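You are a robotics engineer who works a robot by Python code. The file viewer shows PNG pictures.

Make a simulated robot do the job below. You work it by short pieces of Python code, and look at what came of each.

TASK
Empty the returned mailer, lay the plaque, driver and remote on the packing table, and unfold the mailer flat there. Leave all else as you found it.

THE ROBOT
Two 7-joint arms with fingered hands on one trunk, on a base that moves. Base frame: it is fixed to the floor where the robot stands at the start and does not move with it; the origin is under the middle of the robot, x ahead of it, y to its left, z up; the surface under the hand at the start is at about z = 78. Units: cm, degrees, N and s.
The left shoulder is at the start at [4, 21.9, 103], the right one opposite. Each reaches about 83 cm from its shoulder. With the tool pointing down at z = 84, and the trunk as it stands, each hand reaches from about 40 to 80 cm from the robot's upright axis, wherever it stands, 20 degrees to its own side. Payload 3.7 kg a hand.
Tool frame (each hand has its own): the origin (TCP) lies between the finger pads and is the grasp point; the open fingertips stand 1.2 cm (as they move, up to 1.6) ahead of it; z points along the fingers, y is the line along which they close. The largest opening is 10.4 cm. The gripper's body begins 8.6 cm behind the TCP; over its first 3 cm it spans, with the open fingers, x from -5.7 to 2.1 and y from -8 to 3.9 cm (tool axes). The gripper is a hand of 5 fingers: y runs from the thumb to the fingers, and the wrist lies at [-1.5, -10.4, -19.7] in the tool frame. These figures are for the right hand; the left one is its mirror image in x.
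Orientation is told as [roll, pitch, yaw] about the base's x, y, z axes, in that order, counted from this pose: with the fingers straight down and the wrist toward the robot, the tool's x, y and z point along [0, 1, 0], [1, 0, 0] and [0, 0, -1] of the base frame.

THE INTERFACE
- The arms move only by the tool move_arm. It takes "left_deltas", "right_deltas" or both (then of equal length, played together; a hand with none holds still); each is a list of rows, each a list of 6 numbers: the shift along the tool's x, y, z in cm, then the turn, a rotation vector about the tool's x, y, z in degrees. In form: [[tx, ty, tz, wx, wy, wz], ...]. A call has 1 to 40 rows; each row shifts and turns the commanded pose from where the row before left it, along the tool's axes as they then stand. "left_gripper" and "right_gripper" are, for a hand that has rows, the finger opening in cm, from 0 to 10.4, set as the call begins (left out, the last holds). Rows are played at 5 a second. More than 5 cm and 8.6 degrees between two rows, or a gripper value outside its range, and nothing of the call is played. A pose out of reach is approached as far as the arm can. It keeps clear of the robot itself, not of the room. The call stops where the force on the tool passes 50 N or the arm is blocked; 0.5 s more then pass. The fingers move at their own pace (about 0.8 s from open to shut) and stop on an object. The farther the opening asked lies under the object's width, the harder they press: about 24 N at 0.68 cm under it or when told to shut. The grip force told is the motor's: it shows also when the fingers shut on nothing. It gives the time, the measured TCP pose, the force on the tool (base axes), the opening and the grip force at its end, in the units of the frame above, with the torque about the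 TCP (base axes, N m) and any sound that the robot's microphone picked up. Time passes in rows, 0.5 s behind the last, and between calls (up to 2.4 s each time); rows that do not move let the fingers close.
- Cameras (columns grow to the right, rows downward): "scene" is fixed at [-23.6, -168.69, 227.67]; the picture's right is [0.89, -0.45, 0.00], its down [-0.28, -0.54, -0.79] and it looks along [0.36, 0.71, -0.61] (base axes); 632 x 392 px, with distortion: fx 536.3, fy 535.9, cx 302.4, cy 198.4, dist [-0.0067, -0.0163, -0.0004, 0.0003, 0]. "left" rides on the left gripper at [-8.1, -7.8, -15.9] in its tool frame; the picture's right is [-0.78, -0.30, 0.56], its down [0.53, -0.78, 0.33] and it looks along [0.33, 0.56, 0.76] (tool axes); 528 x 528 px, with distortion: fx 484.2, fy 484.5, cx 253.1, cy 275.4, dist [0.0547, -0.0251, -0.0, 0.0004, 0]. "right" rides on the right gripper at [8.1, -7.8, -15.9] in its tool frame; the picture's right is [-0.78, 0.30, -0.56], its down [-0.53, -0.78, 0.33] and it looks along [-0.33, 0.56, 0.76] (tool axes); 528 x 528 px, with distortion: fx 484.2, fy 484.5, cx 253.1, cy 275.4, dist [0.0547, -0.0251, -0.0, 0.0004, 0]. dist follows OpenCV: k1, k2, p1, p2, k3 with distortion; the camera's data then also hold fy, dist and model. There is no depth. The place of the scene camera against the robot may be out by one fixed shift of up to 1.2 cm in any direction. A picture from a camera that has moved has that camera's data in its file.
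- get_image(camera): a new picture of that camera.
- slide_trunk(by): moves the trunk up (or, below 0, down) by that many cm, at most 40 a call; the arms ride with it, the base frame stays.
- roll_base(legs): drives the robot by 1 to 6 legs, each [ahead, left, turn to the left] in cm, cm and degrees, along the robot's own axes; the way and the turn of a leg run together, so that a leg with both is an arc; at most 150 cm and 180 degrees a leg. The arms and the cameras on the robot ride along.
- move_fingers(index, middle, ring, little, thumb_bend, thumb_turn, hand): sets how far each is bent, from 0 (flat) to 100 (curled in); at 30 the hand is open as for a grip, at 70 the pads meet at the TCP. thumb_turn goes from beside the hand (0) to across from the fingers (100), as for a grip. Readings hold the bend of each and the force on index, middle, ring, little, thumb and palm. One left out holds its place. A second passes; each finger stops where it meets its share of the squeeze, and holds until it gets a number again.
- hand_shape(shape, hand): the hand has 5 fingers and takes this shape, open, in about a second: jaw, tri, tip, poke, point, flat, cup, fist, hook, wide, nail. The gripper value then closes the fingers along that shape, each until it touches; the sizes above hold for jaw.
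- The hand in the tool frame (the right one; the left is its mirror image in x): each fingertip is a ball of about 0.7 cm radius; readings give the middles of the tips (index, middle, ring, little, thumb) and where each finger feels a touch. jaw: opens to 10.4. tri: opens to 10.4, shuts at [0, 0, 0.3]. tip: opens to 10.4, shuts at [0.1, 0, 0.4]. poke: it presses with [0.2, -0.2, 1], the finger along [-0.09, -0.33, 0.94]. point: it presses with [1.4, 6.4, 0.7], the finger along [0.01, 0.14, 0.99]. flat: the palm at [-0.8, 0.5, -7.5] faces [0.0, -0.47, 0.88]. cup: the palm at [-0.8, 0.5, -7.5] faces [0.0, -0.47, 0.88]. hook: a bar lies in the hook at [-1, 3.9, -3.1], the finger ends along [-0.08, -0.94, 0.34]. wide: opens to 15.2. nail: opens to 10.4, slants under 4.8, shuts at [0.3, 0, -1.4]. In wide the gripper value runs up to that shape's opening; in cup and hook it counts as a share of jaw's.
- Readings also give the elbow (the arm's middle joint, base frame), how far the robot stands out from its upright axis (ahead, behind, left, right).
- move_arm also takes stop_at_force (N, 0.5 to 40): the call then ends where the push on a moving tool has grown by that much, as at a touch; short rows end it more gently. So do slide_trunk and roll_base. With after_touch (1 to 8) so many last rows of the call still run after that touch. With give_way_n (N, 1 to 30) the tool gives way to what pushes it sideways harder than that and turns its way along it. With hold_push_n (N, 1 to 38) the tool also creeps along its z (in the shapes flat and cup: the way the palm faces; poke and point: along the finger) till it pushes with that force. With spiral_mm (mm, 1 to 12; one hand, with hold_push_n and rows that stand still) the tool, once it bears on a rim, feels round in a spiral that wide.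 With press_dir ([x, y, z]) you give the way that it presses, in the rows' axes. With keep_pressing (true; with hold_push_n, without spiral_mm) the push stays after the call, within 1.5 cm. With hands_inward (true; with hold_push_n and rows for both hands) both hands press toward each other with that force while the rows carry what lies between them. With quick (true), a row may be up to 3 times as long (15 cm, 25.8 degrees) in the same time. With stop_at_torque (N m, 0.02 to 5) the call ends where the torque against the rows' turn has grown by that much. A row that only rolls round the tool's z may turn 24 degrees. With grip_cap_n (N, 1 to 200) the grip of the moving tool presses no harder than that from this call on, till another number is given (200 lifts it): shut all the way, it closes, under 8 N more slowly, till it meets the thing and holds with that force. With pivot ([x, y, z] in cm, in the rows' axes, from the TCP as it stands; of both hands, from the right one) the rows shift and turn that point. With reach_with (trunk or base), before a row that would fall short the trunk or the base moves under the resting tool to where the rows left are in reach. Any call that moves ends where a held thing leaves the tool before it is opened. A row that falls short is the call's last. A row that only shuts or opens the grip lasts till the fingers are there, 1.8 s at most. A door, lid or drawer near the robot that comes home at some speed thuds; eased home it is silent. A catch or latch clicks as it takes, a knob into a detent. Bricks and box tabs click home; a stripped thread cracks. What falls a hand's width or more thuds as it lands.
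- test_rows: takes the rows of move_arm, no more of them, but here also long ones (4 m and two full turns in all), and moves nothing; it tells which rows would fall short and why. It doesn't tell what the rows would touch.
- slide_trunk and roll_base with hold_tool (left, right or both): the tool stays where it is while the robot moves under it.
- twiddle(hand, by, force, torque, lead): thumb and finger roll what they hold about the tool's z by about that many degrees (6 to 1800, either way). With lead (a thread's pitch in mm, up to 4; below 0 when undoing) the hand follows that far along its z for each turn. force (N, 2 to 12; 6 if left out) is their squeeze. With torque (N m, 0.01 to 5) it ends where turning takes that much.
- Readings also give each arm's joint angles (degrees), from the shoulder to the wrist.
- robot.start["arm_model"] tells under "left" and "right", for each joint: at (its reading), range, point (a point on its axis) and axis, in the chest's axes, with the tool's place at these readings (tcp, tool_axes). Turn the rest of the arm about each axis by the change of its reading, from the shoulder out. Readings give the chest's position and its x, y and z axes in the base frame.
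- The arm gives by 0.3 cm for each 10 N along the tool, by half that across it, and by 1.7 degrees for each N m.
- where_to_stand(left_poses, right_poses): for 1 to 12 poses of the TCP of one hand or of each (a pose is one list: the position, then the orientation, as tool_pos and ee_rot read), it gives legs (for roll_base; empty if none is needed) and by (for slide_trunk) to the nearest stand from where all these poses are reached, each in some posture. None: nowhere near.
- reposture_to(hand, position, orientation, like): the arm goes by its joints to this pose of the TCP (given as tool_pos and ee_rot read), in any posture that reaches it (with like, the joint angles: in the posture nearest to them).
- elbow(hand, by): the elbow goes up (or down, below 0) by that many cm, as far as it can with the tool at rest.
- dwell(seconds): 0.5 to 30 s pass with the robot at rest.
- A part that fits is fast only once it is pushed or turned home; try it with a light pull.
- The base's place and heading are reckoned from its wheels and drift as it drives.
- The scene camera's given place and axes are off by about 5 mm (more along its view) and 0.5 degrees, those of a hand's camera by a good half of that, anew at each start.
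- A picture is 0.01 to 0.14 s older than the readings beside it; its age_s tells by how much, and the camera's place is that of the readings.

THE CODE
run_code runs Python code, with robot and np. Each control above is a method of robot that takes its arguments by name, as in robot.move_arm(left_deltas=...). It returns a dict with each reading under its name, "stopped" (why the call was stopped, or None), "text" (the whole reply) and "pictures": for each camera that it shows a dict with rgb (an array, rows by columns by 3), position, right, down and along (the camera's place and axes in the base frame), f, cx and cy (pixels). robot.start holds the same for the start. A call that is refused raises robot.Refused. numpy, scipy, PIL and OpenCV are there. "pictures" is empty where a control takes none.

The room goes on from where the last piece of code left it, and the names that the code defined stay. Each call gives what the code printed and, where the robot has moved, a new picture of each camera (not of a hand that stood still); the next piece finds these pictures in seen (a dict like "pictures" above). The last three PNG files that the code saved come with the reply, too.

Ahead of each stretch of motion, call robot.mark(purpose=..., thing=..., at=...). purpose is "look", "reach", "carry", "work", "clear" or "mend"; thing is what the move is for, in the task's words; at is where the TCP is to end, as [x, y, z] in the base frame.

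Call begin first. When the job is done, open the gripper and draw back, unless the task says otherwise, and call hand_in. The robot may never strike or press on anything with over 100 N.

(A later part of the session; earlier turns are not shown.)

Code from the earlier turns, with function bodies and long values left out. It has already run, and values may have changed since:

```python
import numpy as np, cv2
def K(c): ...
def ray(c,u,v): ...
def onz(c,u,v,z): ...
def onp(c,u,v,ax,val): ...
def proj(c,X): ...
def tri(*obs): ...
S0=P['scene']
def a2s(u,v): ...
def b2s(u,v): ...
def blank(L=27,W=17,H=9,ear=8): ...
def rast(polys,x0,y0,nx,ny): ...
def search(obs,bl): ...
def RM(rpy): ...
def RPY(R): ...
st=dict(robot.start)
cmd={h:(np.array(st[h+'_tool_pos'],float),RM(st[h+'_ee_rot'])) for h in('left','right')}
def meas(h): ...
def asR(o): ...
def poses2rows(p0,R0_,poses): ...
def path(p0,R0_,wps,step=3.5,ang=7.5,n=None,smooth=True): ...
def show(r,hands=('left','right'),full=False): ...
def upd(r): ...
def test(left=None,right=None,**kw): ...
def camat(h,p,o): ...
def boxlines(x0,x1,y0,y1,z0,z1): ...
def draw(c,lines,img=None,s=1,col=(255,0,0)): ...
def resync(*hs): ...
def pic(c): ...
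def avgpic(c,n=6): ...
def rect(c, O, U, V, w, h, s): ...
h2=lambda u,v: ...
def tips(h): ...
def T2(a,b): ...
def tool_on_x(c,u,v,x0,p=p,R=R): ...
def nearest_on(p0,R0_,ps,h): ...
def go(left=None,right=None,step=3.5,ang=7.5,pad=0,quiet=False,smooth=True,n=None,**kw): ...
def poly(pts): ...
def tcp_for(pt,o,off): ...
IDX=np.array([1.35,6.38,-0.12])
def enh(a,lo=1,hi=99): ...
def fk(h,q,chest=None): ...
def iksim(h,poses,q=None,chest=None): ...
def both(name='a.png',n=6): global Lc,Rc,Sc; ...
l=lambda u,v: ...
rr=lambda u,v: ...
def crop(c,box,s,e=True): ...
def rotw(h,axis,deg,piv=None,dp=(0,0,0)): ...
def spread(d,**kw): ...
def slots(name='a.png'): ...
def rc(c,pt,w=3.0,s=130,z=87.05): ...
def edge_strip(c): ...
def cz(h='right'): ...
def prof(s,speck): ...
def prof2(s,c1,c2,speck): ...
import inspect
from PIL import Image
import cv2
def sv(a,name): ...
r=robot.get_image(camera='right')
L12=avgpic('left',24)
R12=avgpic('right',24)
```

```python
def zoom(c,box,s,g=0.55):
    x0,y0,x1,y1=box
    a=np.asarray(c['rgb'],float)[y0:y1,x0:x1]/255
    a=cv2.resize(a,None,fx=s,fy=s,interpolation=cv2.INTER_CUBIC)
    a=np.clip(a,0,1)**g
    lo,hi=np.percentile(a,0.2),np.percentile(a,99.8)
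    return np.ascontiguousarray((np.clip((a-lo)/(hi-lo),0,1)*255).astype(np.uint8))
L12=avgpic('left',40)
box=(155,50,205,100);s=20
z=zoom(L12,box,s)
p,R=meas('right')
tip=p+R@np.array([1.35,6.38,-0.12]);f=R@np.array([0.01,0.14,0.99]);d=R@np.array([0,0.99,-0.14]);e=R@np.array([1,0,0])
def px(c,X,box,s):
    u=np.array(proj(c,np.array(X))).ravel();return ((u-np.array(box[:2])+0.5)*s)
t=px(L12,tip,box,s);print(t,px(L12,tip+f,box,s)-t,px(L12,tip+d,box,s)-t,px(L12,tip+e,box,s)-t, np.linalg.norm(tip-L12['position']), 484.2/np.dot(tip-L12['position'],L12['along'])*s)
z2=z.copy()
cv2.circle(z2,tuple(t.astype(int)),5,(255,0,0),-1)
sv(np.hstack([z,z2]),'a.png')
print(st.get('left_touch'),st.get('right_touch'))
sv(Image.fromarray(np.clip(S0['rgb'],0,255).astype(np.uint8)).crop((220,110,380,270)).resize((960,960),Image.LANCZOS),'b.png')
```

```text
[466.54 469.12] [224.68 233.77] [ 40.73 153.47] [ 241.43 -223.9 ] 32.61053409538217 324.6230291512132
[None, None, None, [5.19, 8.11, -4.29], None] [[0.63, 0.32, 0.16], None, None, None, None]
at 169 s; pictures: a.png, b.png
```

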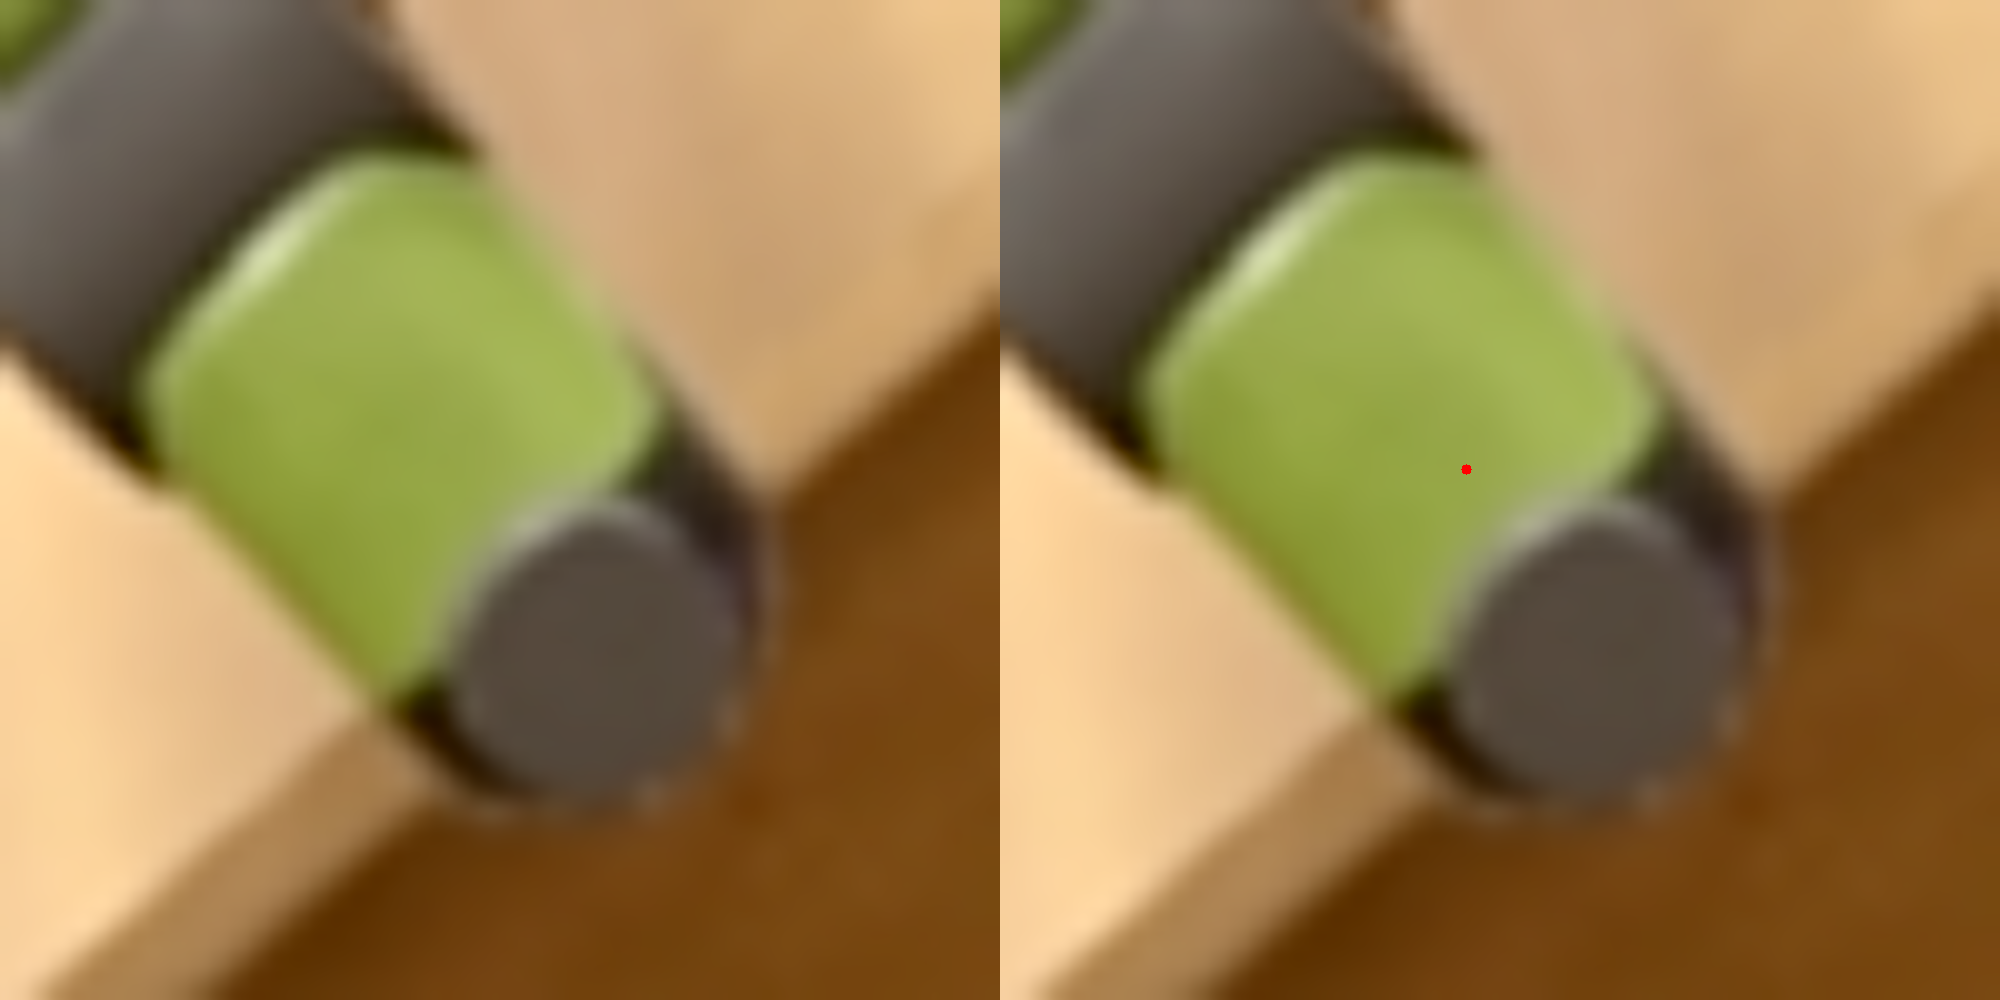

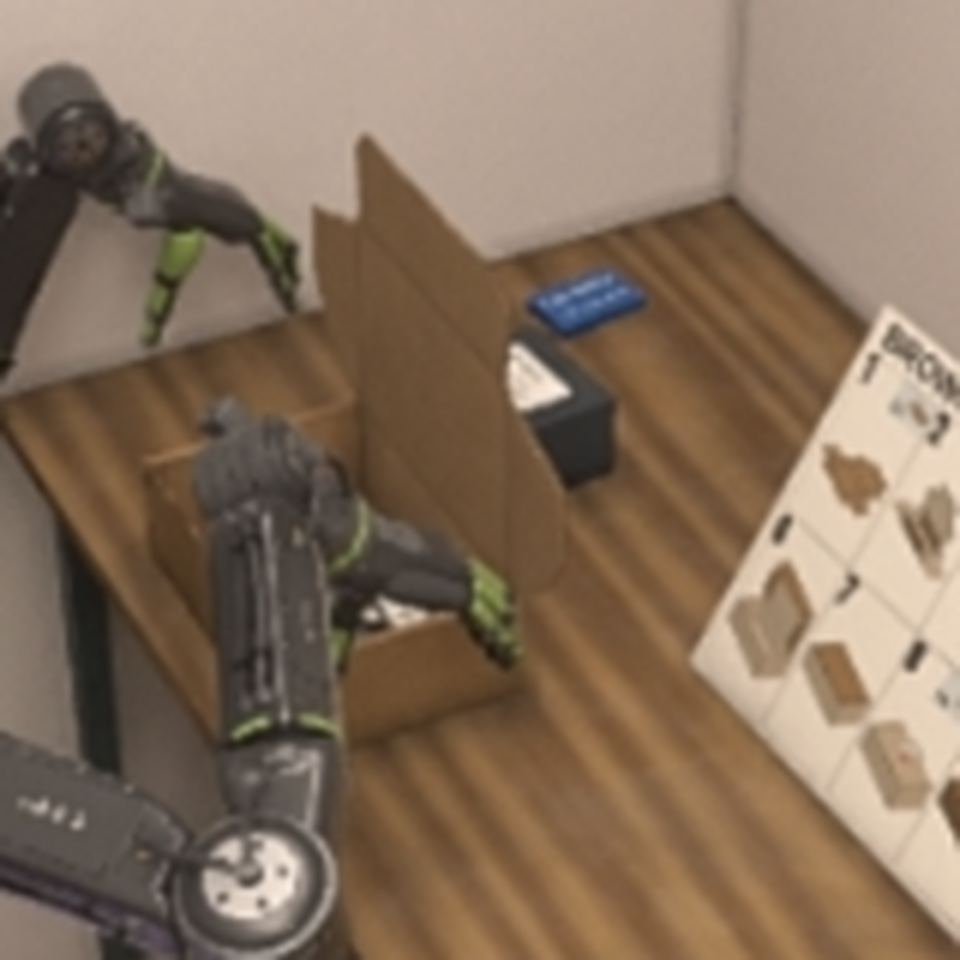

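```python
from scipy.spatial.transform import Rotation as Rot
p,R=meas('right')
def tool_on_plane(c,u,v,ax,val,h='right'):
    p,R=meas(h);o,d=ray(c,u,v);o=R.T@(o-p);d=R.T@d;return o+d*(val-o[ax])/d[ax]
# index pivots in right cam (b.png crop (210,160) x7)
for nm,(u,v) in dict(PIP=(600,370),DIP=(395,440)).items():
    print(nm,[tool_on_plane(R12,210+u/7-.5,160+v/7-.5,0,x).round(2) for x in(2.0,2.15)])
for nm,(u,v) in dict(idxPIP=(1040,165),idxDIP=(1310,465),mid=(880,330),ring=(660,410),little=(380,460)).items():
    print(nm,[tool_on_plane(L12,u/8-.5,v/8-.5,1,y).round(2) for y in((5.5,6.0) if nm.startswith('idx') else (1.5,2.5))])
print('tip',tool_on_plane(L12,155+550/20-.5,50+580/20-.5,1,6.38).round(2))
```

```text
PIP [array([ 2.  ,  4.73, -3.79]), array([ 2.15,  4.42, -4.09])]
DIP [array([ 2.  ,  5.54, -1.49]), array([ 2.15,  5.21, -1.85])]
idxPIP [array([ 1.33,  5.5 , -3.84]), array([ 1.45,  6.  , -4.06])]
idxDIP [array([ 1.17,  5.5 , -0.96]), array([ 1.3 ,  6.  , -1.23])]
mid [array([-1.5 ,  1.5 , -2.07]), array([-1.21,  2.5 , -2.51])]
ring [array([-3.24,  1.5 , -2.83]), array([-2.89,  2.5 , -3.25])]
little [array([-5.09,  1.5 , -4.06]), array([-4.68,  2.5 , -4.44])]
tip [1.29 6.38 0.33]
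at 169 s; pictures: none, as the robot has not moved
```

```python
q=lambda u,v:(160+u/5-.5,v/5-.5)
print('panel back top',onz(R12,*q(1215,760),87.05).round(2),'back bottom',onz(R12,*q(845,992),78.35).round(2),'floor/back',onz(R12,*q(720,1090),78.25).round(2),'front bottom',onz(R12,*q(145,385),78.35).round(2),'floor/front',onz(R12,*q(0,490),78.25).round(2))
print('panel top front',onz(R12,*q(440,0),87.05).round(2))
PT=np.array([1.35,6.38,-0.12]);FD=np.array([0.01,0.14,0.99]);FD/=np.linalg.norm(FD)
HM=dict(tip=(PT,.72),dip=((1.3,5.95,-1.8),.85),pip=((1.3,5.35,-4.2),.95),mcp=((1.2,2.9,-8.5),1.15),
 mP=((-1.2,2.3,-2.8),.95),rP=((-2.9,2.3,-3.5),.95),lP=((-4.7,2.3,-4.7),.9),mD=((-1.1,-.2,-3.2),.85),rD=((-2.7,-.2,-3.9),.85),lD=((-4.2,0,-4.6),.8),
 mM=((-1,2.9,-8.5),1.15),rM=((-2.9,2.7,-8.7),1.15),lM=((-4.7,2.3,-9.2),1.1),palmL=((-4.2,-3,-13),1.8),palmL2=((-3.5,-6,-16),2.2),
 tT=((1.9,3.25,-2.6),.85),tI=((2,.5,-2.8),1.),tM=((1.5,-3,-5),1.3),tC=((.3,-4.5,-10),2.2),wrist=((-1.5,-10.4,-19.7),4.2),cam=((8.1,-7.8,-15.9),2.8))
def hookR(rho,psi,alpha,h='right',yaw=0):
    # right hand -> left wall (+y); left hand -> right wall (mirror)
    r_,p_,a_=np.radians([rho,psi,alpha])
    f=np.array([np.sin(a_),np.cos(a_)*np.sin(r_),-np.cos(a_)*np.cos(r_)])
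    d0=np.array([1.,0,0]);d0-=f*(d0@f);d0/=np.linalg.norm(d0);e0=np.cross(d0,f)
    d=d0*np.cos(p_)+e0*np.sin(p_);e=np.cross(d,f)
    ft=FD;dt=np.array([0,1.,0]);dt-=ft*(dt@ft);dt/=np.linalg.norm(dt);et=np.cross(dt,ft)
    R=np.stack([e,d,f],1)@np.stack([et,dt,ft],1).T
    if h=='left': R=np.diag([1,-1,1.])@R@np.diag([-1,1,1.])
    return Rot.from_euler('z',yaw,degrees=True).as_matrix()@R
def clear(tip,R,xb=57.65,yl=12.1):
    out={}
    for k,(c,r_) in HM.items():
        X=np.array(tip)+R@(np.array(c)-PT)
        back=xb+.105*(X[2]-78.25)-X[0]-r_
        def wall(dist): return (abs(dist) if X[2]<87 else np.hypot(dist,X[2]-87))-r_
        out[k]=(X[2]-78.25-r_,back,wall(yl-X[1]),wall(X[0]-40.3),wall(X[1]+13.3))
    for i,n in enumerate(['floor','back','left','front','right']):
        s=sorted(out,key=lambda k:out[k][i])[:4];print(n,[(k,round(out[k][i],2)) for k in s])
for rho,psi,al,z in[(45,25,3,82),(45,35,5,82),(52,25,3,82.3),(45,45,10,82)]:
    Rh=hookR(rho,psi,al,yaw=1);tip=[57.65+.105*(z-78.25)-.72,12.1-.72,z];print('--',rho,psi,al,RPY(Rh));clear(tip,Rh)
    test(right=[(np.array([53,-4,90])-Rh@PT,Rh),(np.array(tip)-Rh@PT,Rh)])
```

```text
panel back top [57.75 12.49 87.05] back bottom [57.59 12.64 78.35] floor/back [55.98  8.52 78.25] front bottom [41.08 12.4  78.35] floor/front [40.35  8.35 78.25]
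panel top front [41.36 12.29 87.05]
-- 45 25 3 [ 39.4  -13.31  22.81]
floor [('lD', np.float64(1.42)), ('lP', np.float64(1.62)), ('rD', np.float64(1.73)), ('rP', np.float64(1.78))]
back [('tip', np.float64(-0.0)), ('lM', np.float64(0.13)), ('dip', np.float64(0.22)), ('lP', np.float64(0.35))]
left [('tip', np.float64(0.0)), ('dip', np.float64(1.16)), ('tT', np.float64(2.31)), ('pip', np.float64(2.86))]
front [('wrist', np.float64(2.13)), ('cam', np.float64(5.42)), ('tC', np.float64(6.33)), ('palmL2', np.float64(7.19))]
right [('wrist', np.float64(1.31)), ('palmL2', np.float64(4.34)), ('palmL', np.float64(7.28)), ('tC', np.float64(11.22))]
16 rows: every row is in reach
right fingertips at the last pose, as now bent (base frame): [[57.1, 11.5, 81.5], [52.4, 3.9, 82.6], [53.0, 2.3, 82.2], [53.4, 1.5, 81.5], [54.5, 9.0, 83.3]]
-- 45 35 5 [ 34.96 -20.67  29.76]
floor [('lD', np.float64(1.16)), ('rD', np.float64(1.3)), ('mD', np.float64(1.63)), ('rP', np.float64(1.67))]
back [('lP', np.float64(-0.67)), ('lM', np.float64(-0.65)), ('tip', np.float64(-0.0)), ('rM', np.float64(0.11))]
left [('tip', np.float64(0.0)), ('dip', np.float64(1.18)), ('tT', np.float64(2.58)), ('pip', np.float64(2.89))]
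front [('wrist', np.float64(2.06)), ('cam', np.float64(3.29)), ('tC', np.float64(6.93)), ('palmL2', np.float64(8.13))]
right [('wrist', np.float64(-0.55)), ('palmL2', np.float64(3.59)), ('palmL', np.float64(6.88)), ('tC', np.float64(10.45))]
15 rows: every row is in reach
right fingertips at the last pose, as now bent (base frame): [[57.2, 11.4, 81.4], [53.1, 3.4, 82.0], [53.9, 1.9, 81.6], [54.4, 1.1, 81.1], [54.6, 8.7, 82.9]]
-- 52 25 3 [ 46.15 -15.82  21.11]
floor [('lD', np.float64(0.65)), ('lP', np.float64(0.89)), ('rD', np.float64(1.12)), ('rP', np.float64(1.29))]
back [('lM', np.float64(-0.02)), ('tip', np.float64(-0.0)), ('dip', np.float64(0.2)), ('lP', np.float64(0.24))]
left [('tip', np.float64(0.0)), ('dip', np.float64(1.29)), ('tT', np.float64(2.48)), ('pip', np.float64(3.18))]
front [('wrist', np.float64(0.99)), ('cam', np.float64(4.37)), ('tC', np.float64(6.37)), ('palmL2', np.float64(7.17))]
right [('wrist', np.float64(-0.94)), ('palmL2', np.float64(3.64)), ('palmL', np.float64(6.89)), ('tC', np.float64(10.79))]
16 rows: every row is in reach
right fingertips at the last pose, as now bent (base frame): [[57.1, 11.6, 81.8], [52.5, 3.8, 82.0], [53.0, 2.4, 81.4], [53.4, 1.6, 80.6], [54.6, 8.9, 83.3]]
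-- 45 45 10 [ 27.59 -28.92  36.36]
floor [('rD', np.float64(1.01)), ('lD', np.float64(1.09)), ('mD', np.float64(1.11)), ('rP', np.float64(1.73))]
back [('lP', np.float64(-1.34)), ('lM', np.float64(-0.86)), ('rP', np.float64(-0.23)), ('tip', np.float64(-0.0))]
left [('tip', np.float64(0.0)), ('dip', np.float64(1.18)), ('tT', np.float64(2.73)), ('pip', np.float64(2.89))]
front [('cam', np.float64(0.53)), ('wrist', np.float64(1.7)), ('tC', np.float64(7.2)), ('palmL2', np.float64(8.4))]
right [('wrist', np.float64(-1.96)), ('palmL2', np.float64(3.28)), ('palmL', np.float64(6.71)), ('cam', np.float64(8.97))]
14 rows: every row is in reach
right fingertips at the last pose, as now bent (base frame): [[57.2, 11.5, 81.4], [53.7, 3.2, 81.4], [54.5, 1.8, 81.3], [55.2, 1.0, 80.9], [54.6, 8.6, 82.4]]
at 169 s; pictures: scene
```

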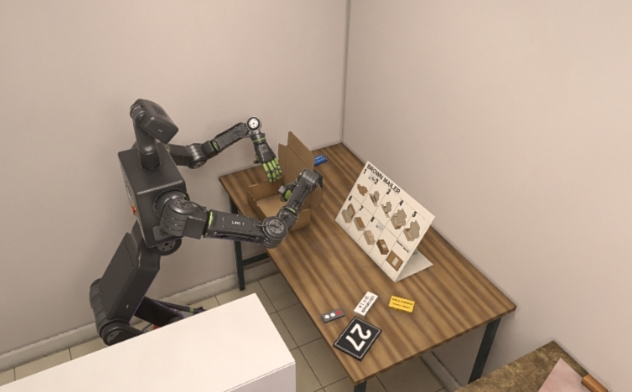

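```python
print(IDX)
Rh=hookR(43,25,3,yaw=1)
def pathclear(h,wps,PTx=None,n=12):
    worst={}
    for p_,R_ in path(*cmd[h],wps,n=n):
        for k,(c,r_) in HM.items():
            c=np.array(c,float)
            if h=='left': c=c*[-1,1,1]
            X=p_+R_@c
            def wall(dist): return (abs(dist) if X[2]<87 else np.hypot(dist,X[2]-87))-r_
            for nm,v in dict(floor=X[2]-78.25-r_,back=57.65+.105*(X[2]-78.25)-X[0]-r_,left=wall(12.5-X[1]),front=wall(X[0]-40.3),right=wall(X[1]+13.3)).items():
                if nm not in worst or v<worst[nm][0]: worst[nm]=(round(float(v),1),k)
    print(worst)
pre=np.array([55.6,7.0,85.8])
wr=[(pre-Rh@PT,Rh)]
pathclear('right',wr)
wl=[([52,12.55,90.2],[0,0,-89])]
test(left=wl,right=wr)
```

```text
[ 1.35  6.38 -0.12]
{'floor': (5.5, 'lD'), 'back': (1.6, 'lM'), 'left': (4.8, 'tip'), 'front': (5.0, 'wrist'), 'right': (3.8, 'palmL2')}
11 rows: every row is in reach
left fingertips at the last pose, as now bent (base frame): [[51.6, 4.4, 91.7], [53.4, 4.3, 91.5], [55.1, 4.2, 91.9], [56.9, 4.9, 94.0], [52.0, 21.0, 91.7]]
right fingertips at the last pose, as now bent (base frame): [[55.4, 7.1, 85.3], [50.7, -0.5, 86.7], [51.2, -2.0, 86.3], [51.6, -2.9, 85.7], [52.8, 4.7, 87.2]]
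at 169 s; pictures: scene
```

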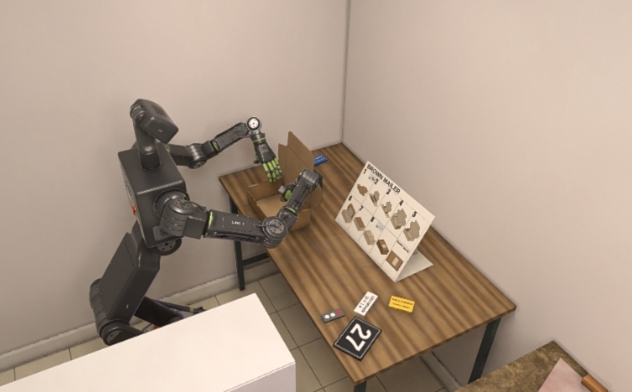

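```python
robot.mark(purpose='reach',thing="mailer's left inner wall",at=[float(v) for v in (pre-Rh@PT).round(1)])
r=go(left=wl,right=wr,left_gripper=0.0)
print(st['right_fingertips'],st['right_bend']);print(st['left_fingertips']);print(tips('left').round(2))
both('a.png')
```

```text
t 172.5 stopped None
left pos [52.0, 12.53, 90.23] rot [-0.2, 0.0, -89.1] F [-0.6, 0.3, 0.4] T [0.01, 0.01, 0.01] open 5.88 grip 0.1 ff [0.0, 0.0, 0.0, 0.0, 0.0, 0.0]
   q [54.6, 25.4, -21.7, 58.8, 71.5, -100.9, -75.7] elbow [24.86, 23.55, 102.91]
right pos [50.56, 3.69, 83.57] rot [37.6, -12.5, 22.9] F [0.0, 0.4, 1.0] T [0.01, 0.0, 0.0] open 0.0 grip 0.1 ff [0.1, 0.0, 0.0, 0.0, 0.0, 0.0]
   q [45.4, 7.3, -60.4, 69.8, 53.5, -30.7, 29.1] elbow [23.32, -35.29, 96.88]
    left joints allow a turn about the tool's z of: [40.0, -230.0] | right joints allow a turn about the tool's z of: [80.0, 0.0]
[[1.36, 5.9, 0.34], [-0.88, -0.71, -5.77], [-2.48, -1.07, -6.33], [-3.76, -1.01, -6.77], [1.71, 3.14, -2.73]] [29.0, 100.0, 100.0, 100.0, 99.0, 87.0]
[[-0.53, 3.07, 0.38], [1.11, 2.78, 0.38], [2.84, 3.12, 0.04], [4.21, 3.46, -1.02], [0.05, -4.18, 0.44]]
[[51.52  9.45 89.85]
 [53.15  9.77 89.85]
 [54.89  9.45 90.18]
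 [56.27  9.14 91.24]
 [51.98 16.71 89.79]]
at 174 s; pictures: scene, right, left, a.png
```

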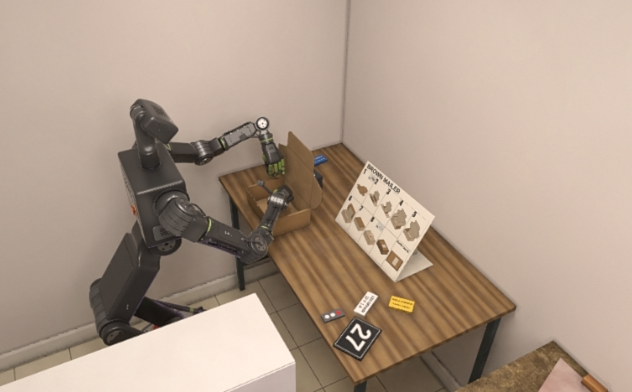

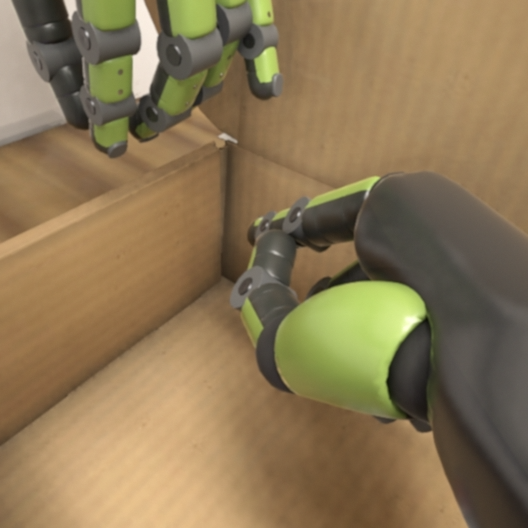

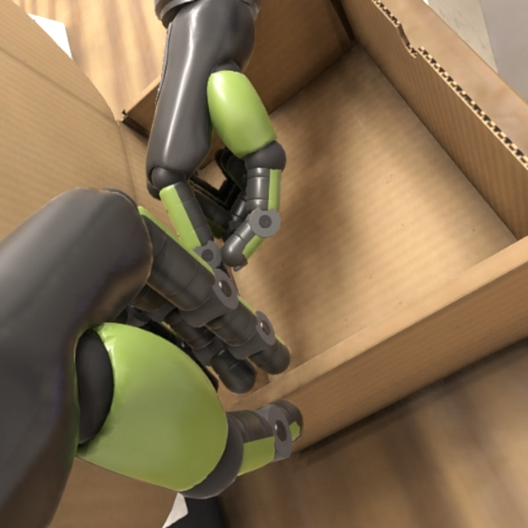

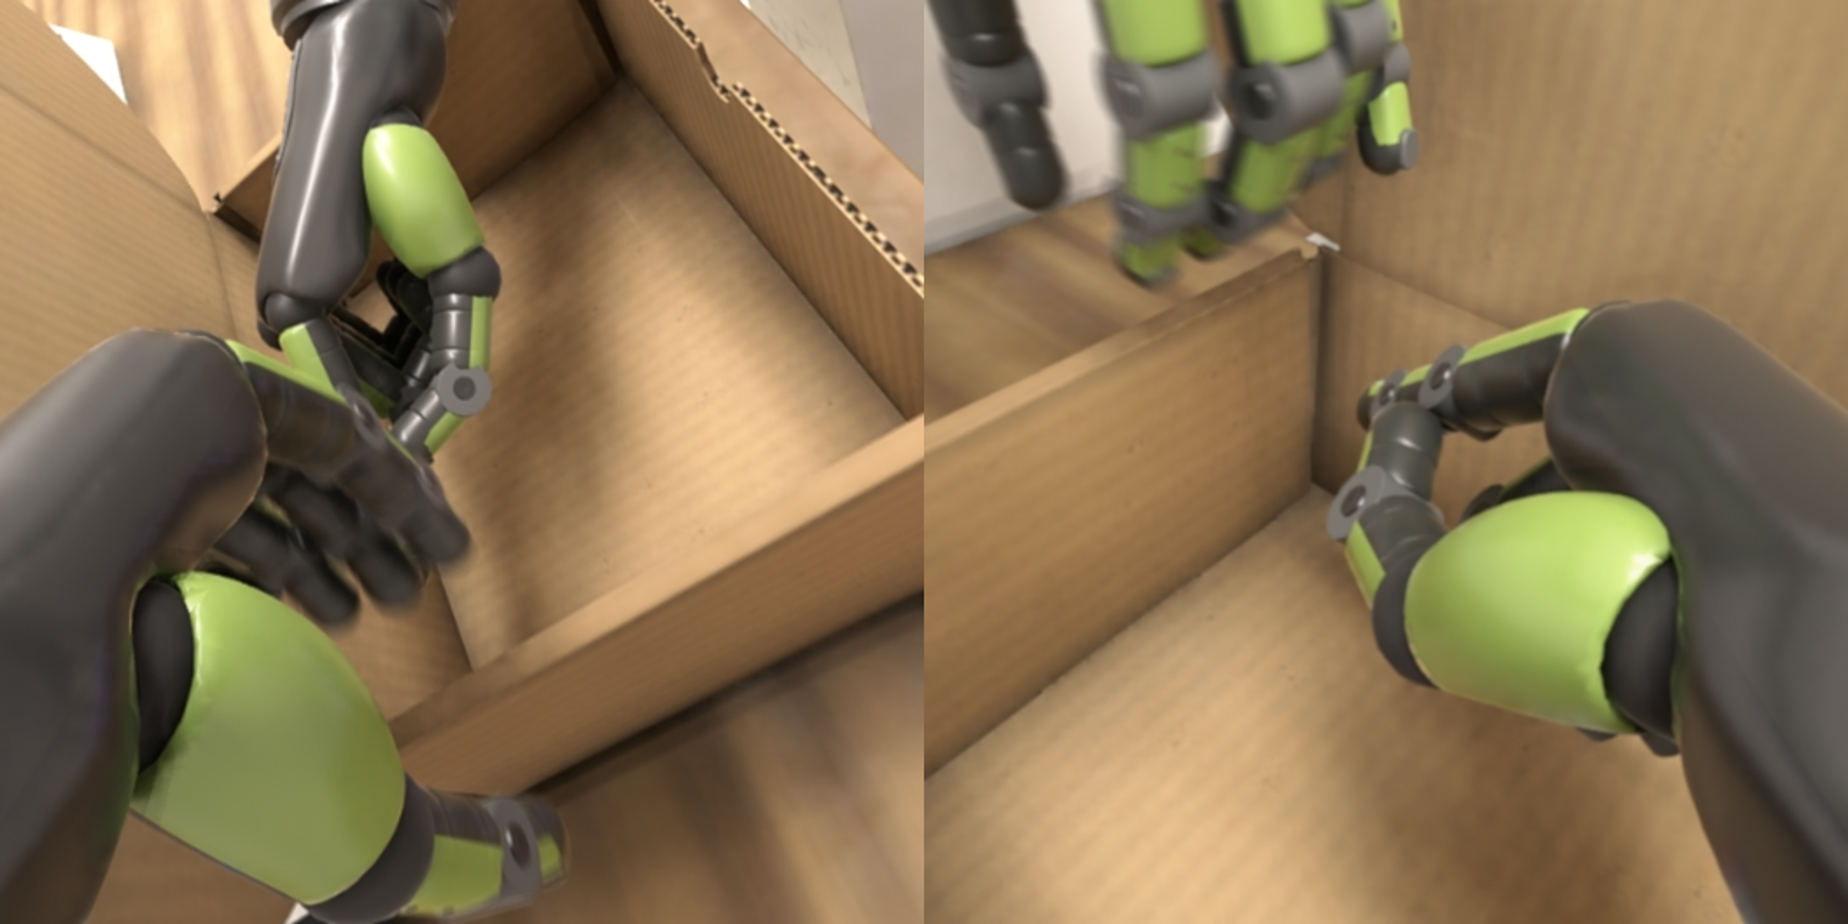

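```python
L12=avgpic('left',16);R12=avgpic('right',16)
sv(zoom(R12,(150,30,310,190),8,0.8),'a.png')
sv(zoom(R12,(180,120,290,300),7,0.8),'b.png')
both('c.png')
```

```text
at 174 s; pictures: a.png, b.png, c.png
```

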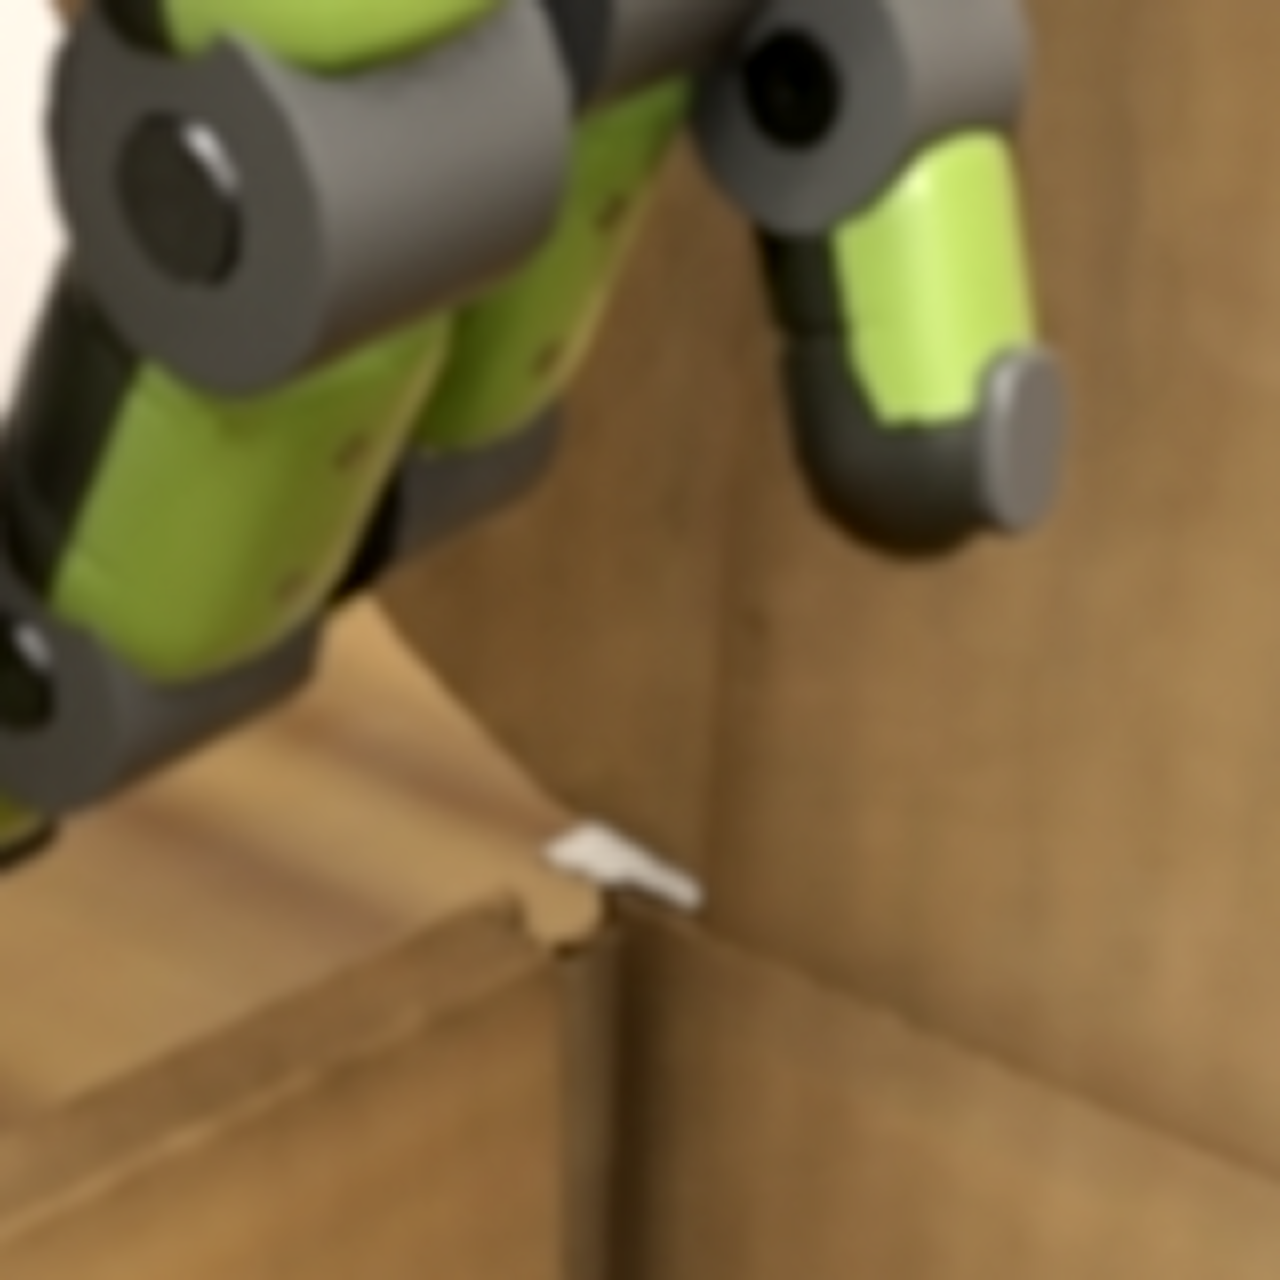

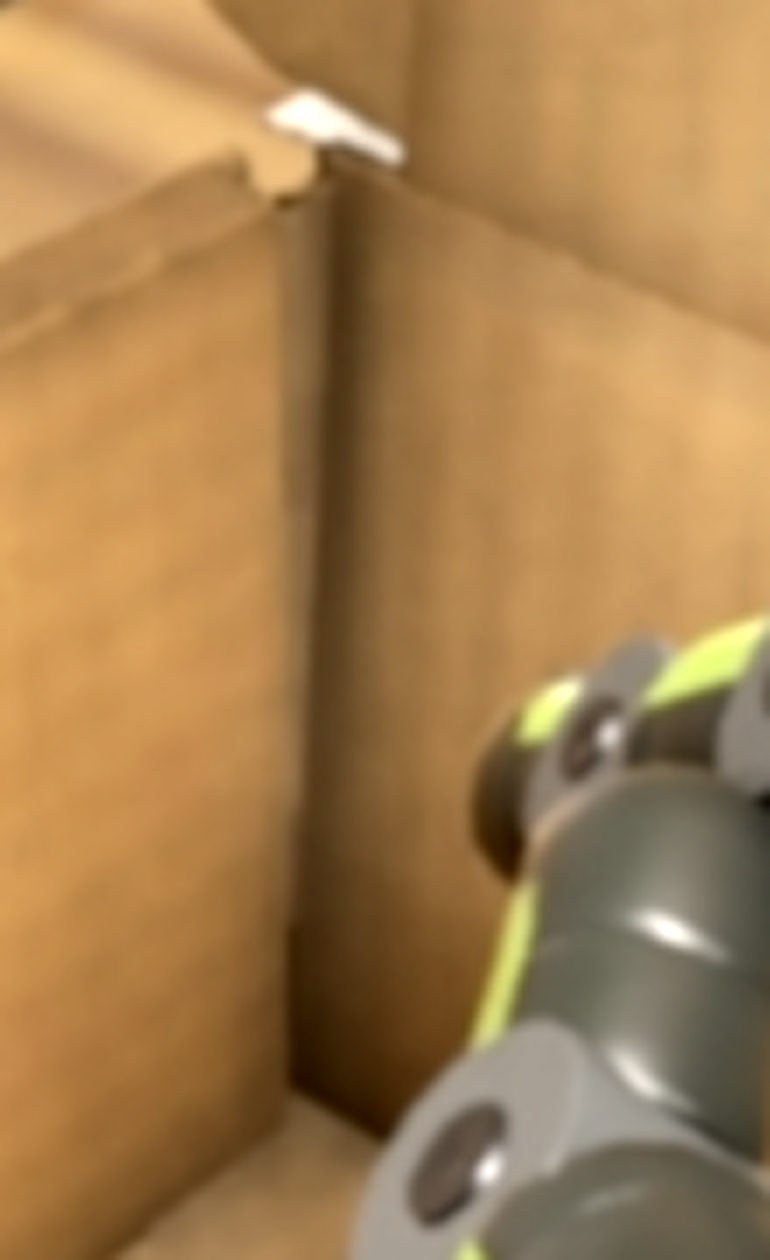

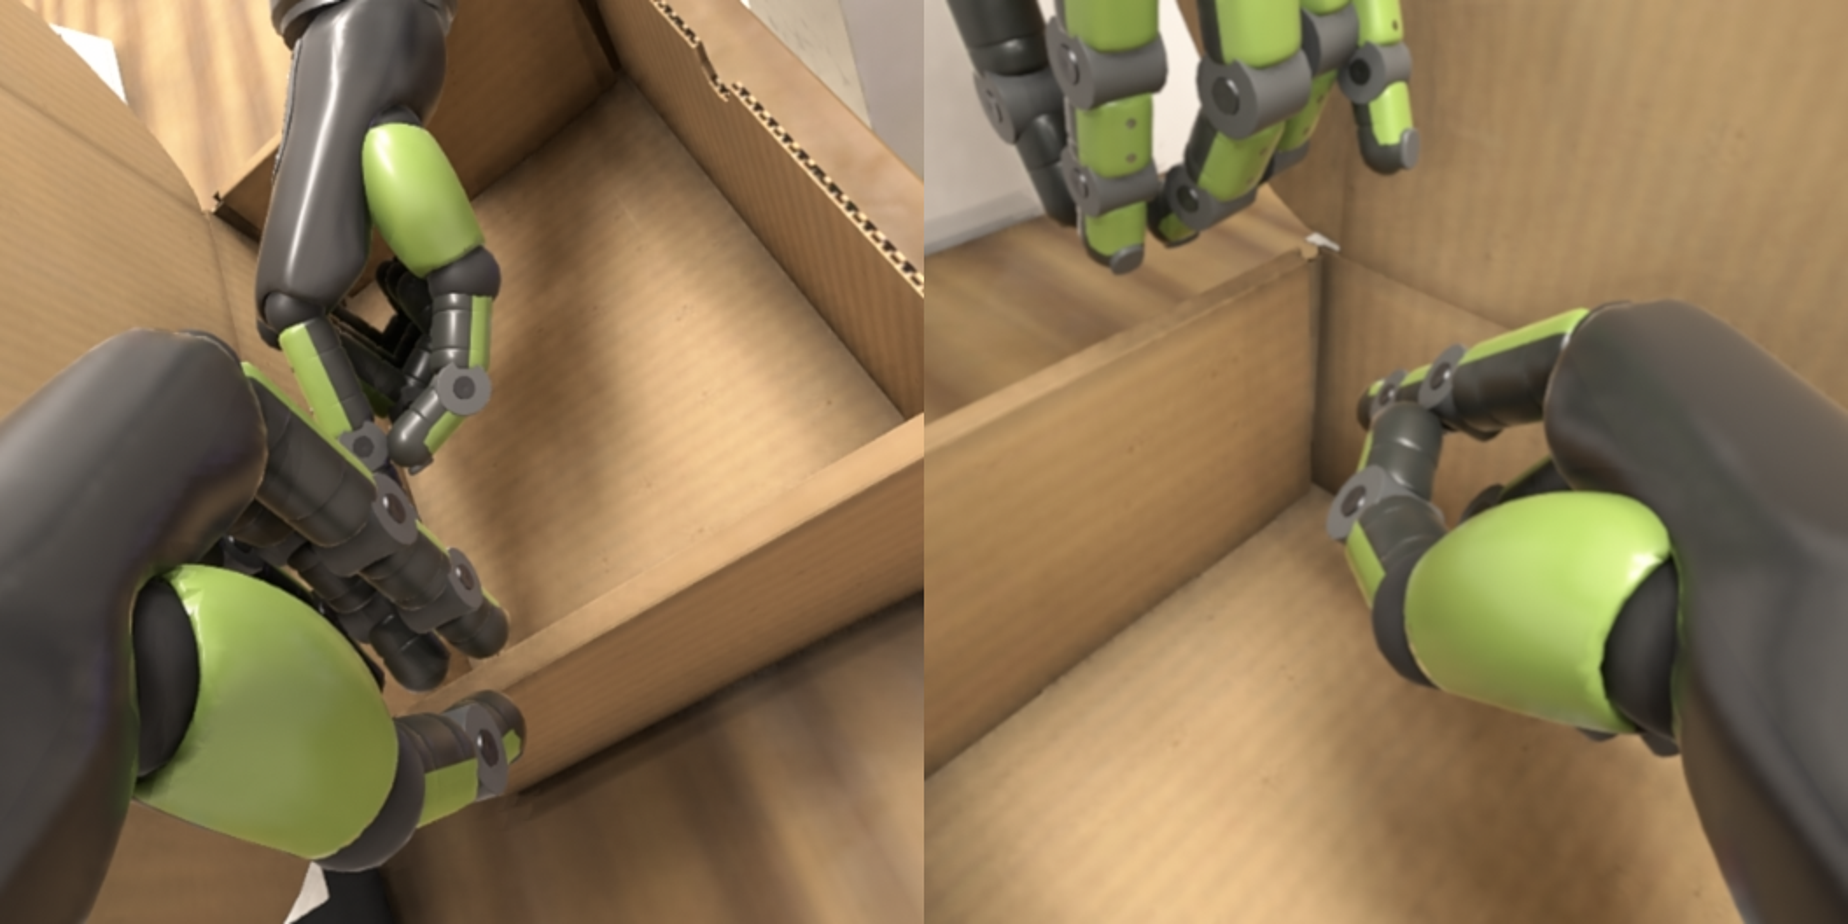

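```python
robot.mark(purpose='reach',thing="mailer's left wall",at=[52,12.55,88.1])
r=go(left=[([52,12.55,89.0],[0,0,-89])],n=4,left_gripper=0.0,grip_cap_n=200)
print(st['left_fingertips'],st['left_bend']);print(tips('left').round(2))
both('c.png')
```

```text
t 175.4 stopped None
left pos [52.13, 12.67, 89.02] rot [-0.2, 0.0, -89.1] F [-0.2, -0.6, -0.5] T [-0.01, 0.03, -0.01] open 0.0 grip 23.7 ff [0.0, 0.1, 0.0, 0.0, 0.0, 0.0]
   q [53.7, 25.2, -21.9, 57.8, 71.1, -99.8, -77.0] elbow [24.53, 23.74, 102.69]
    left joints allow a turn about the tool's z of: [40.0, -230.0]
[[-0.82, 0.18, 0.41], [1.12, 0.16, 0.19], [2.74, 0.37, -0.01], [4.36, 4.16, -1.15], [0.09, 0.09, -0.02]] [71.0, 71.0, 71.0, 46.0, 73.0, 100.0]
[[51.31 12.48 88.61]
 [53.25 12.53 88.83]
 [54.88 12.34 89.02]
 [56.56  8.58 90.15]
 [52.22 12.58 89.04]]
at 175 s; pictures: scene, left, c.png
```

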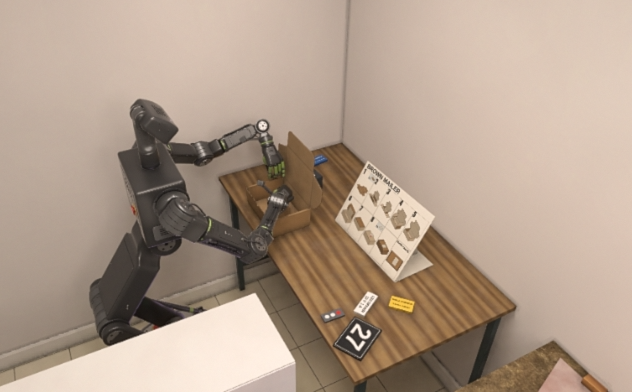

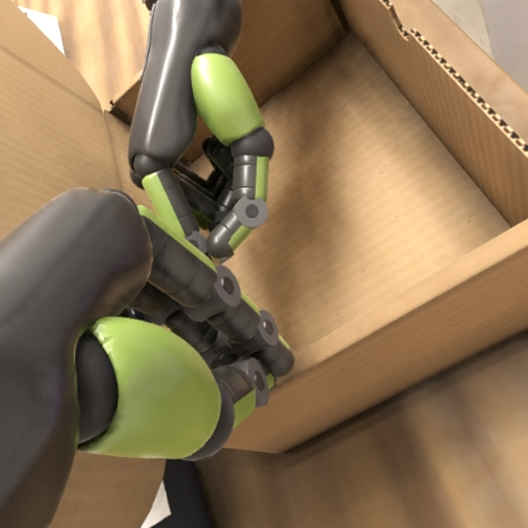

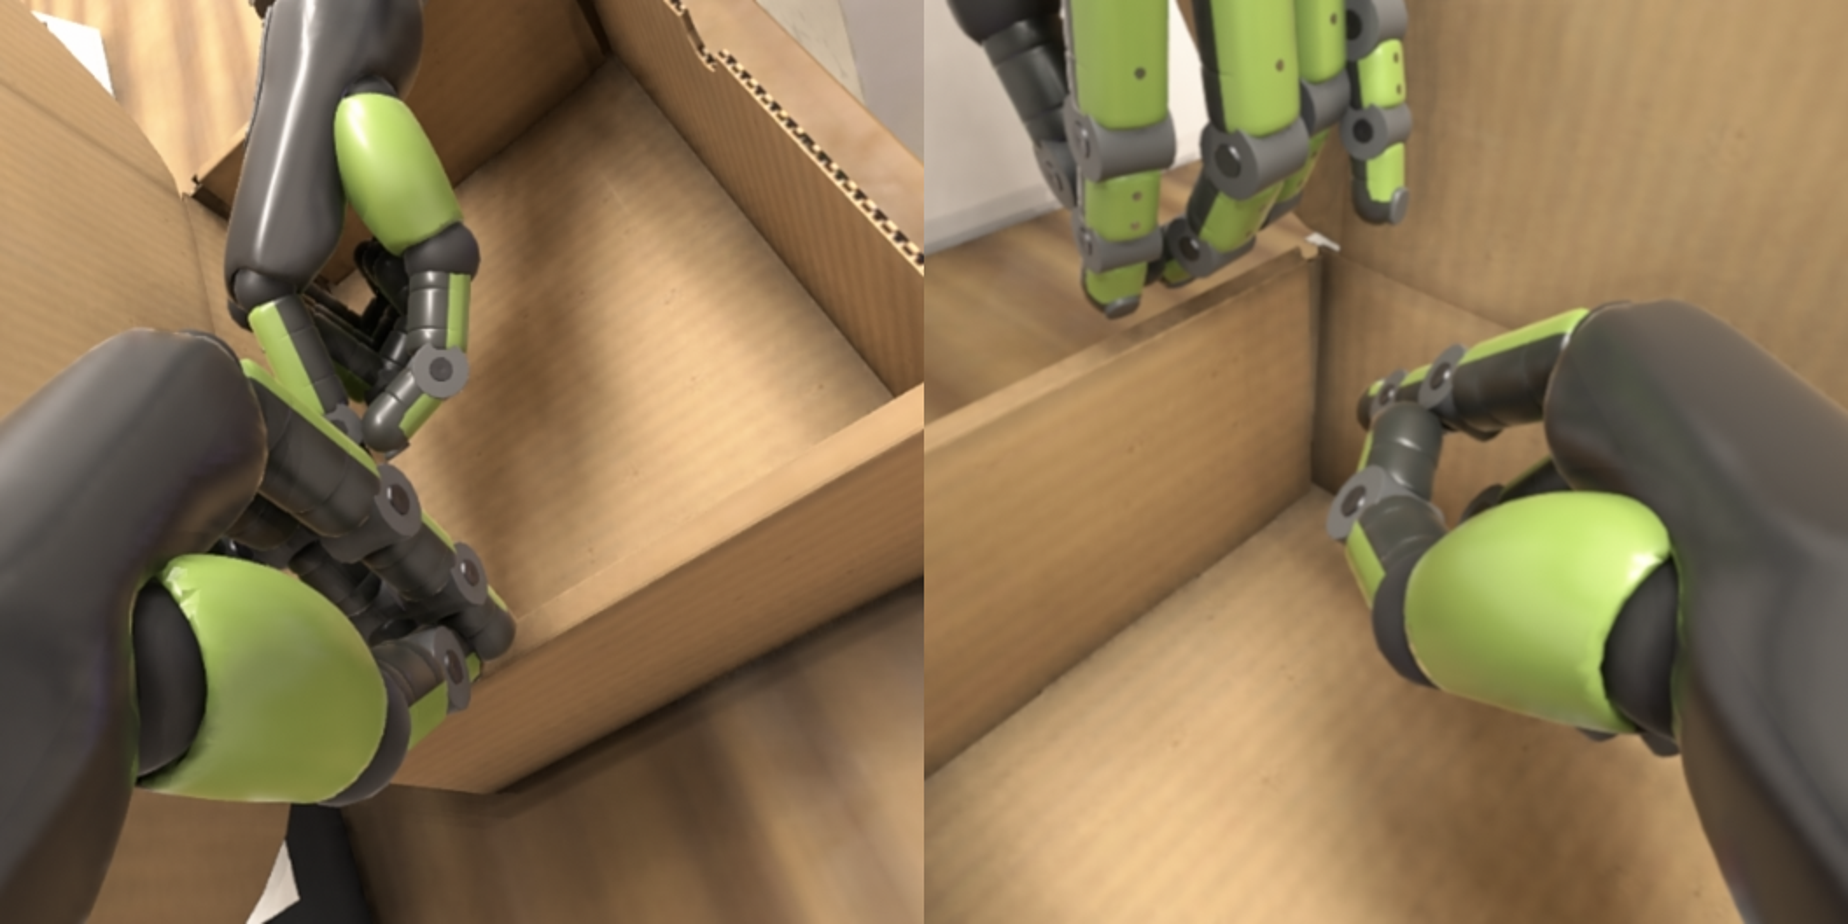

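```python
robot.mark(purpose='work',thing="hold the mailer down by its left wall",at=[52.1,12.6,88.0])
r=robot.move_arm(left_deltas=[[0]*6]*8,hold_push_n=30,keep_pressing=True);upd(r);show(r,('left',))
def rel(h):
    T=np.array(st[h+'_fingertips']);p,R=meas(h)
    for i,t in enumerate(st.get(h+'_touch',[])):
        if t is not None and st[h+'_finger forces'][i]>0.3:
            v=np.array(t)-T[i];print('  finger',i,'F',st[h+'_finger forces'][i],'at',(p+R@np.array(t)).round(2),'rel tool',v.round(2),'rel base',(R@v).round(2),'|r|',round(float(np.linalg.norm(v)),2))
rel('left');print(tips('left').round(2),st['left_fingertips'])
both('c.png')
```

```text
t 177.4 stopped None
left pos [52.12, 12.26, 88.21] rot [0.5, -0.7, -89.3] F [-2.4, -0.9, 31.6] T [-0.07, 0.21, -0.02] open 0.0 grip 24.2 ff [0.0, 0.1, 0.1, 0.0, 0.0, 0.0]
   q [53.5, 24.5, -22.0, 55.6, 71.0, -98.2, -79.1] elbow [24.21, 23.46, 102.33]
    left joints allow a turn about the tool's z of: [30.0, -230.0]
[[51.57 12.37 87.85]
 [53.24 12.11 88.03]
 [54.83 11.98 88.26]
 [56.54  8.09 89.44]
 [52.27 12.17 88.15]] [[-0.55, -0.12, 0.35], [1.12, 0.16, 0.19], [2.71, 0.31, -0.02], [4.38, 4.24, -1.14], [0.15, 0.09, 0.06]]
at 177 s; pictures: scene, left, c.png
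```

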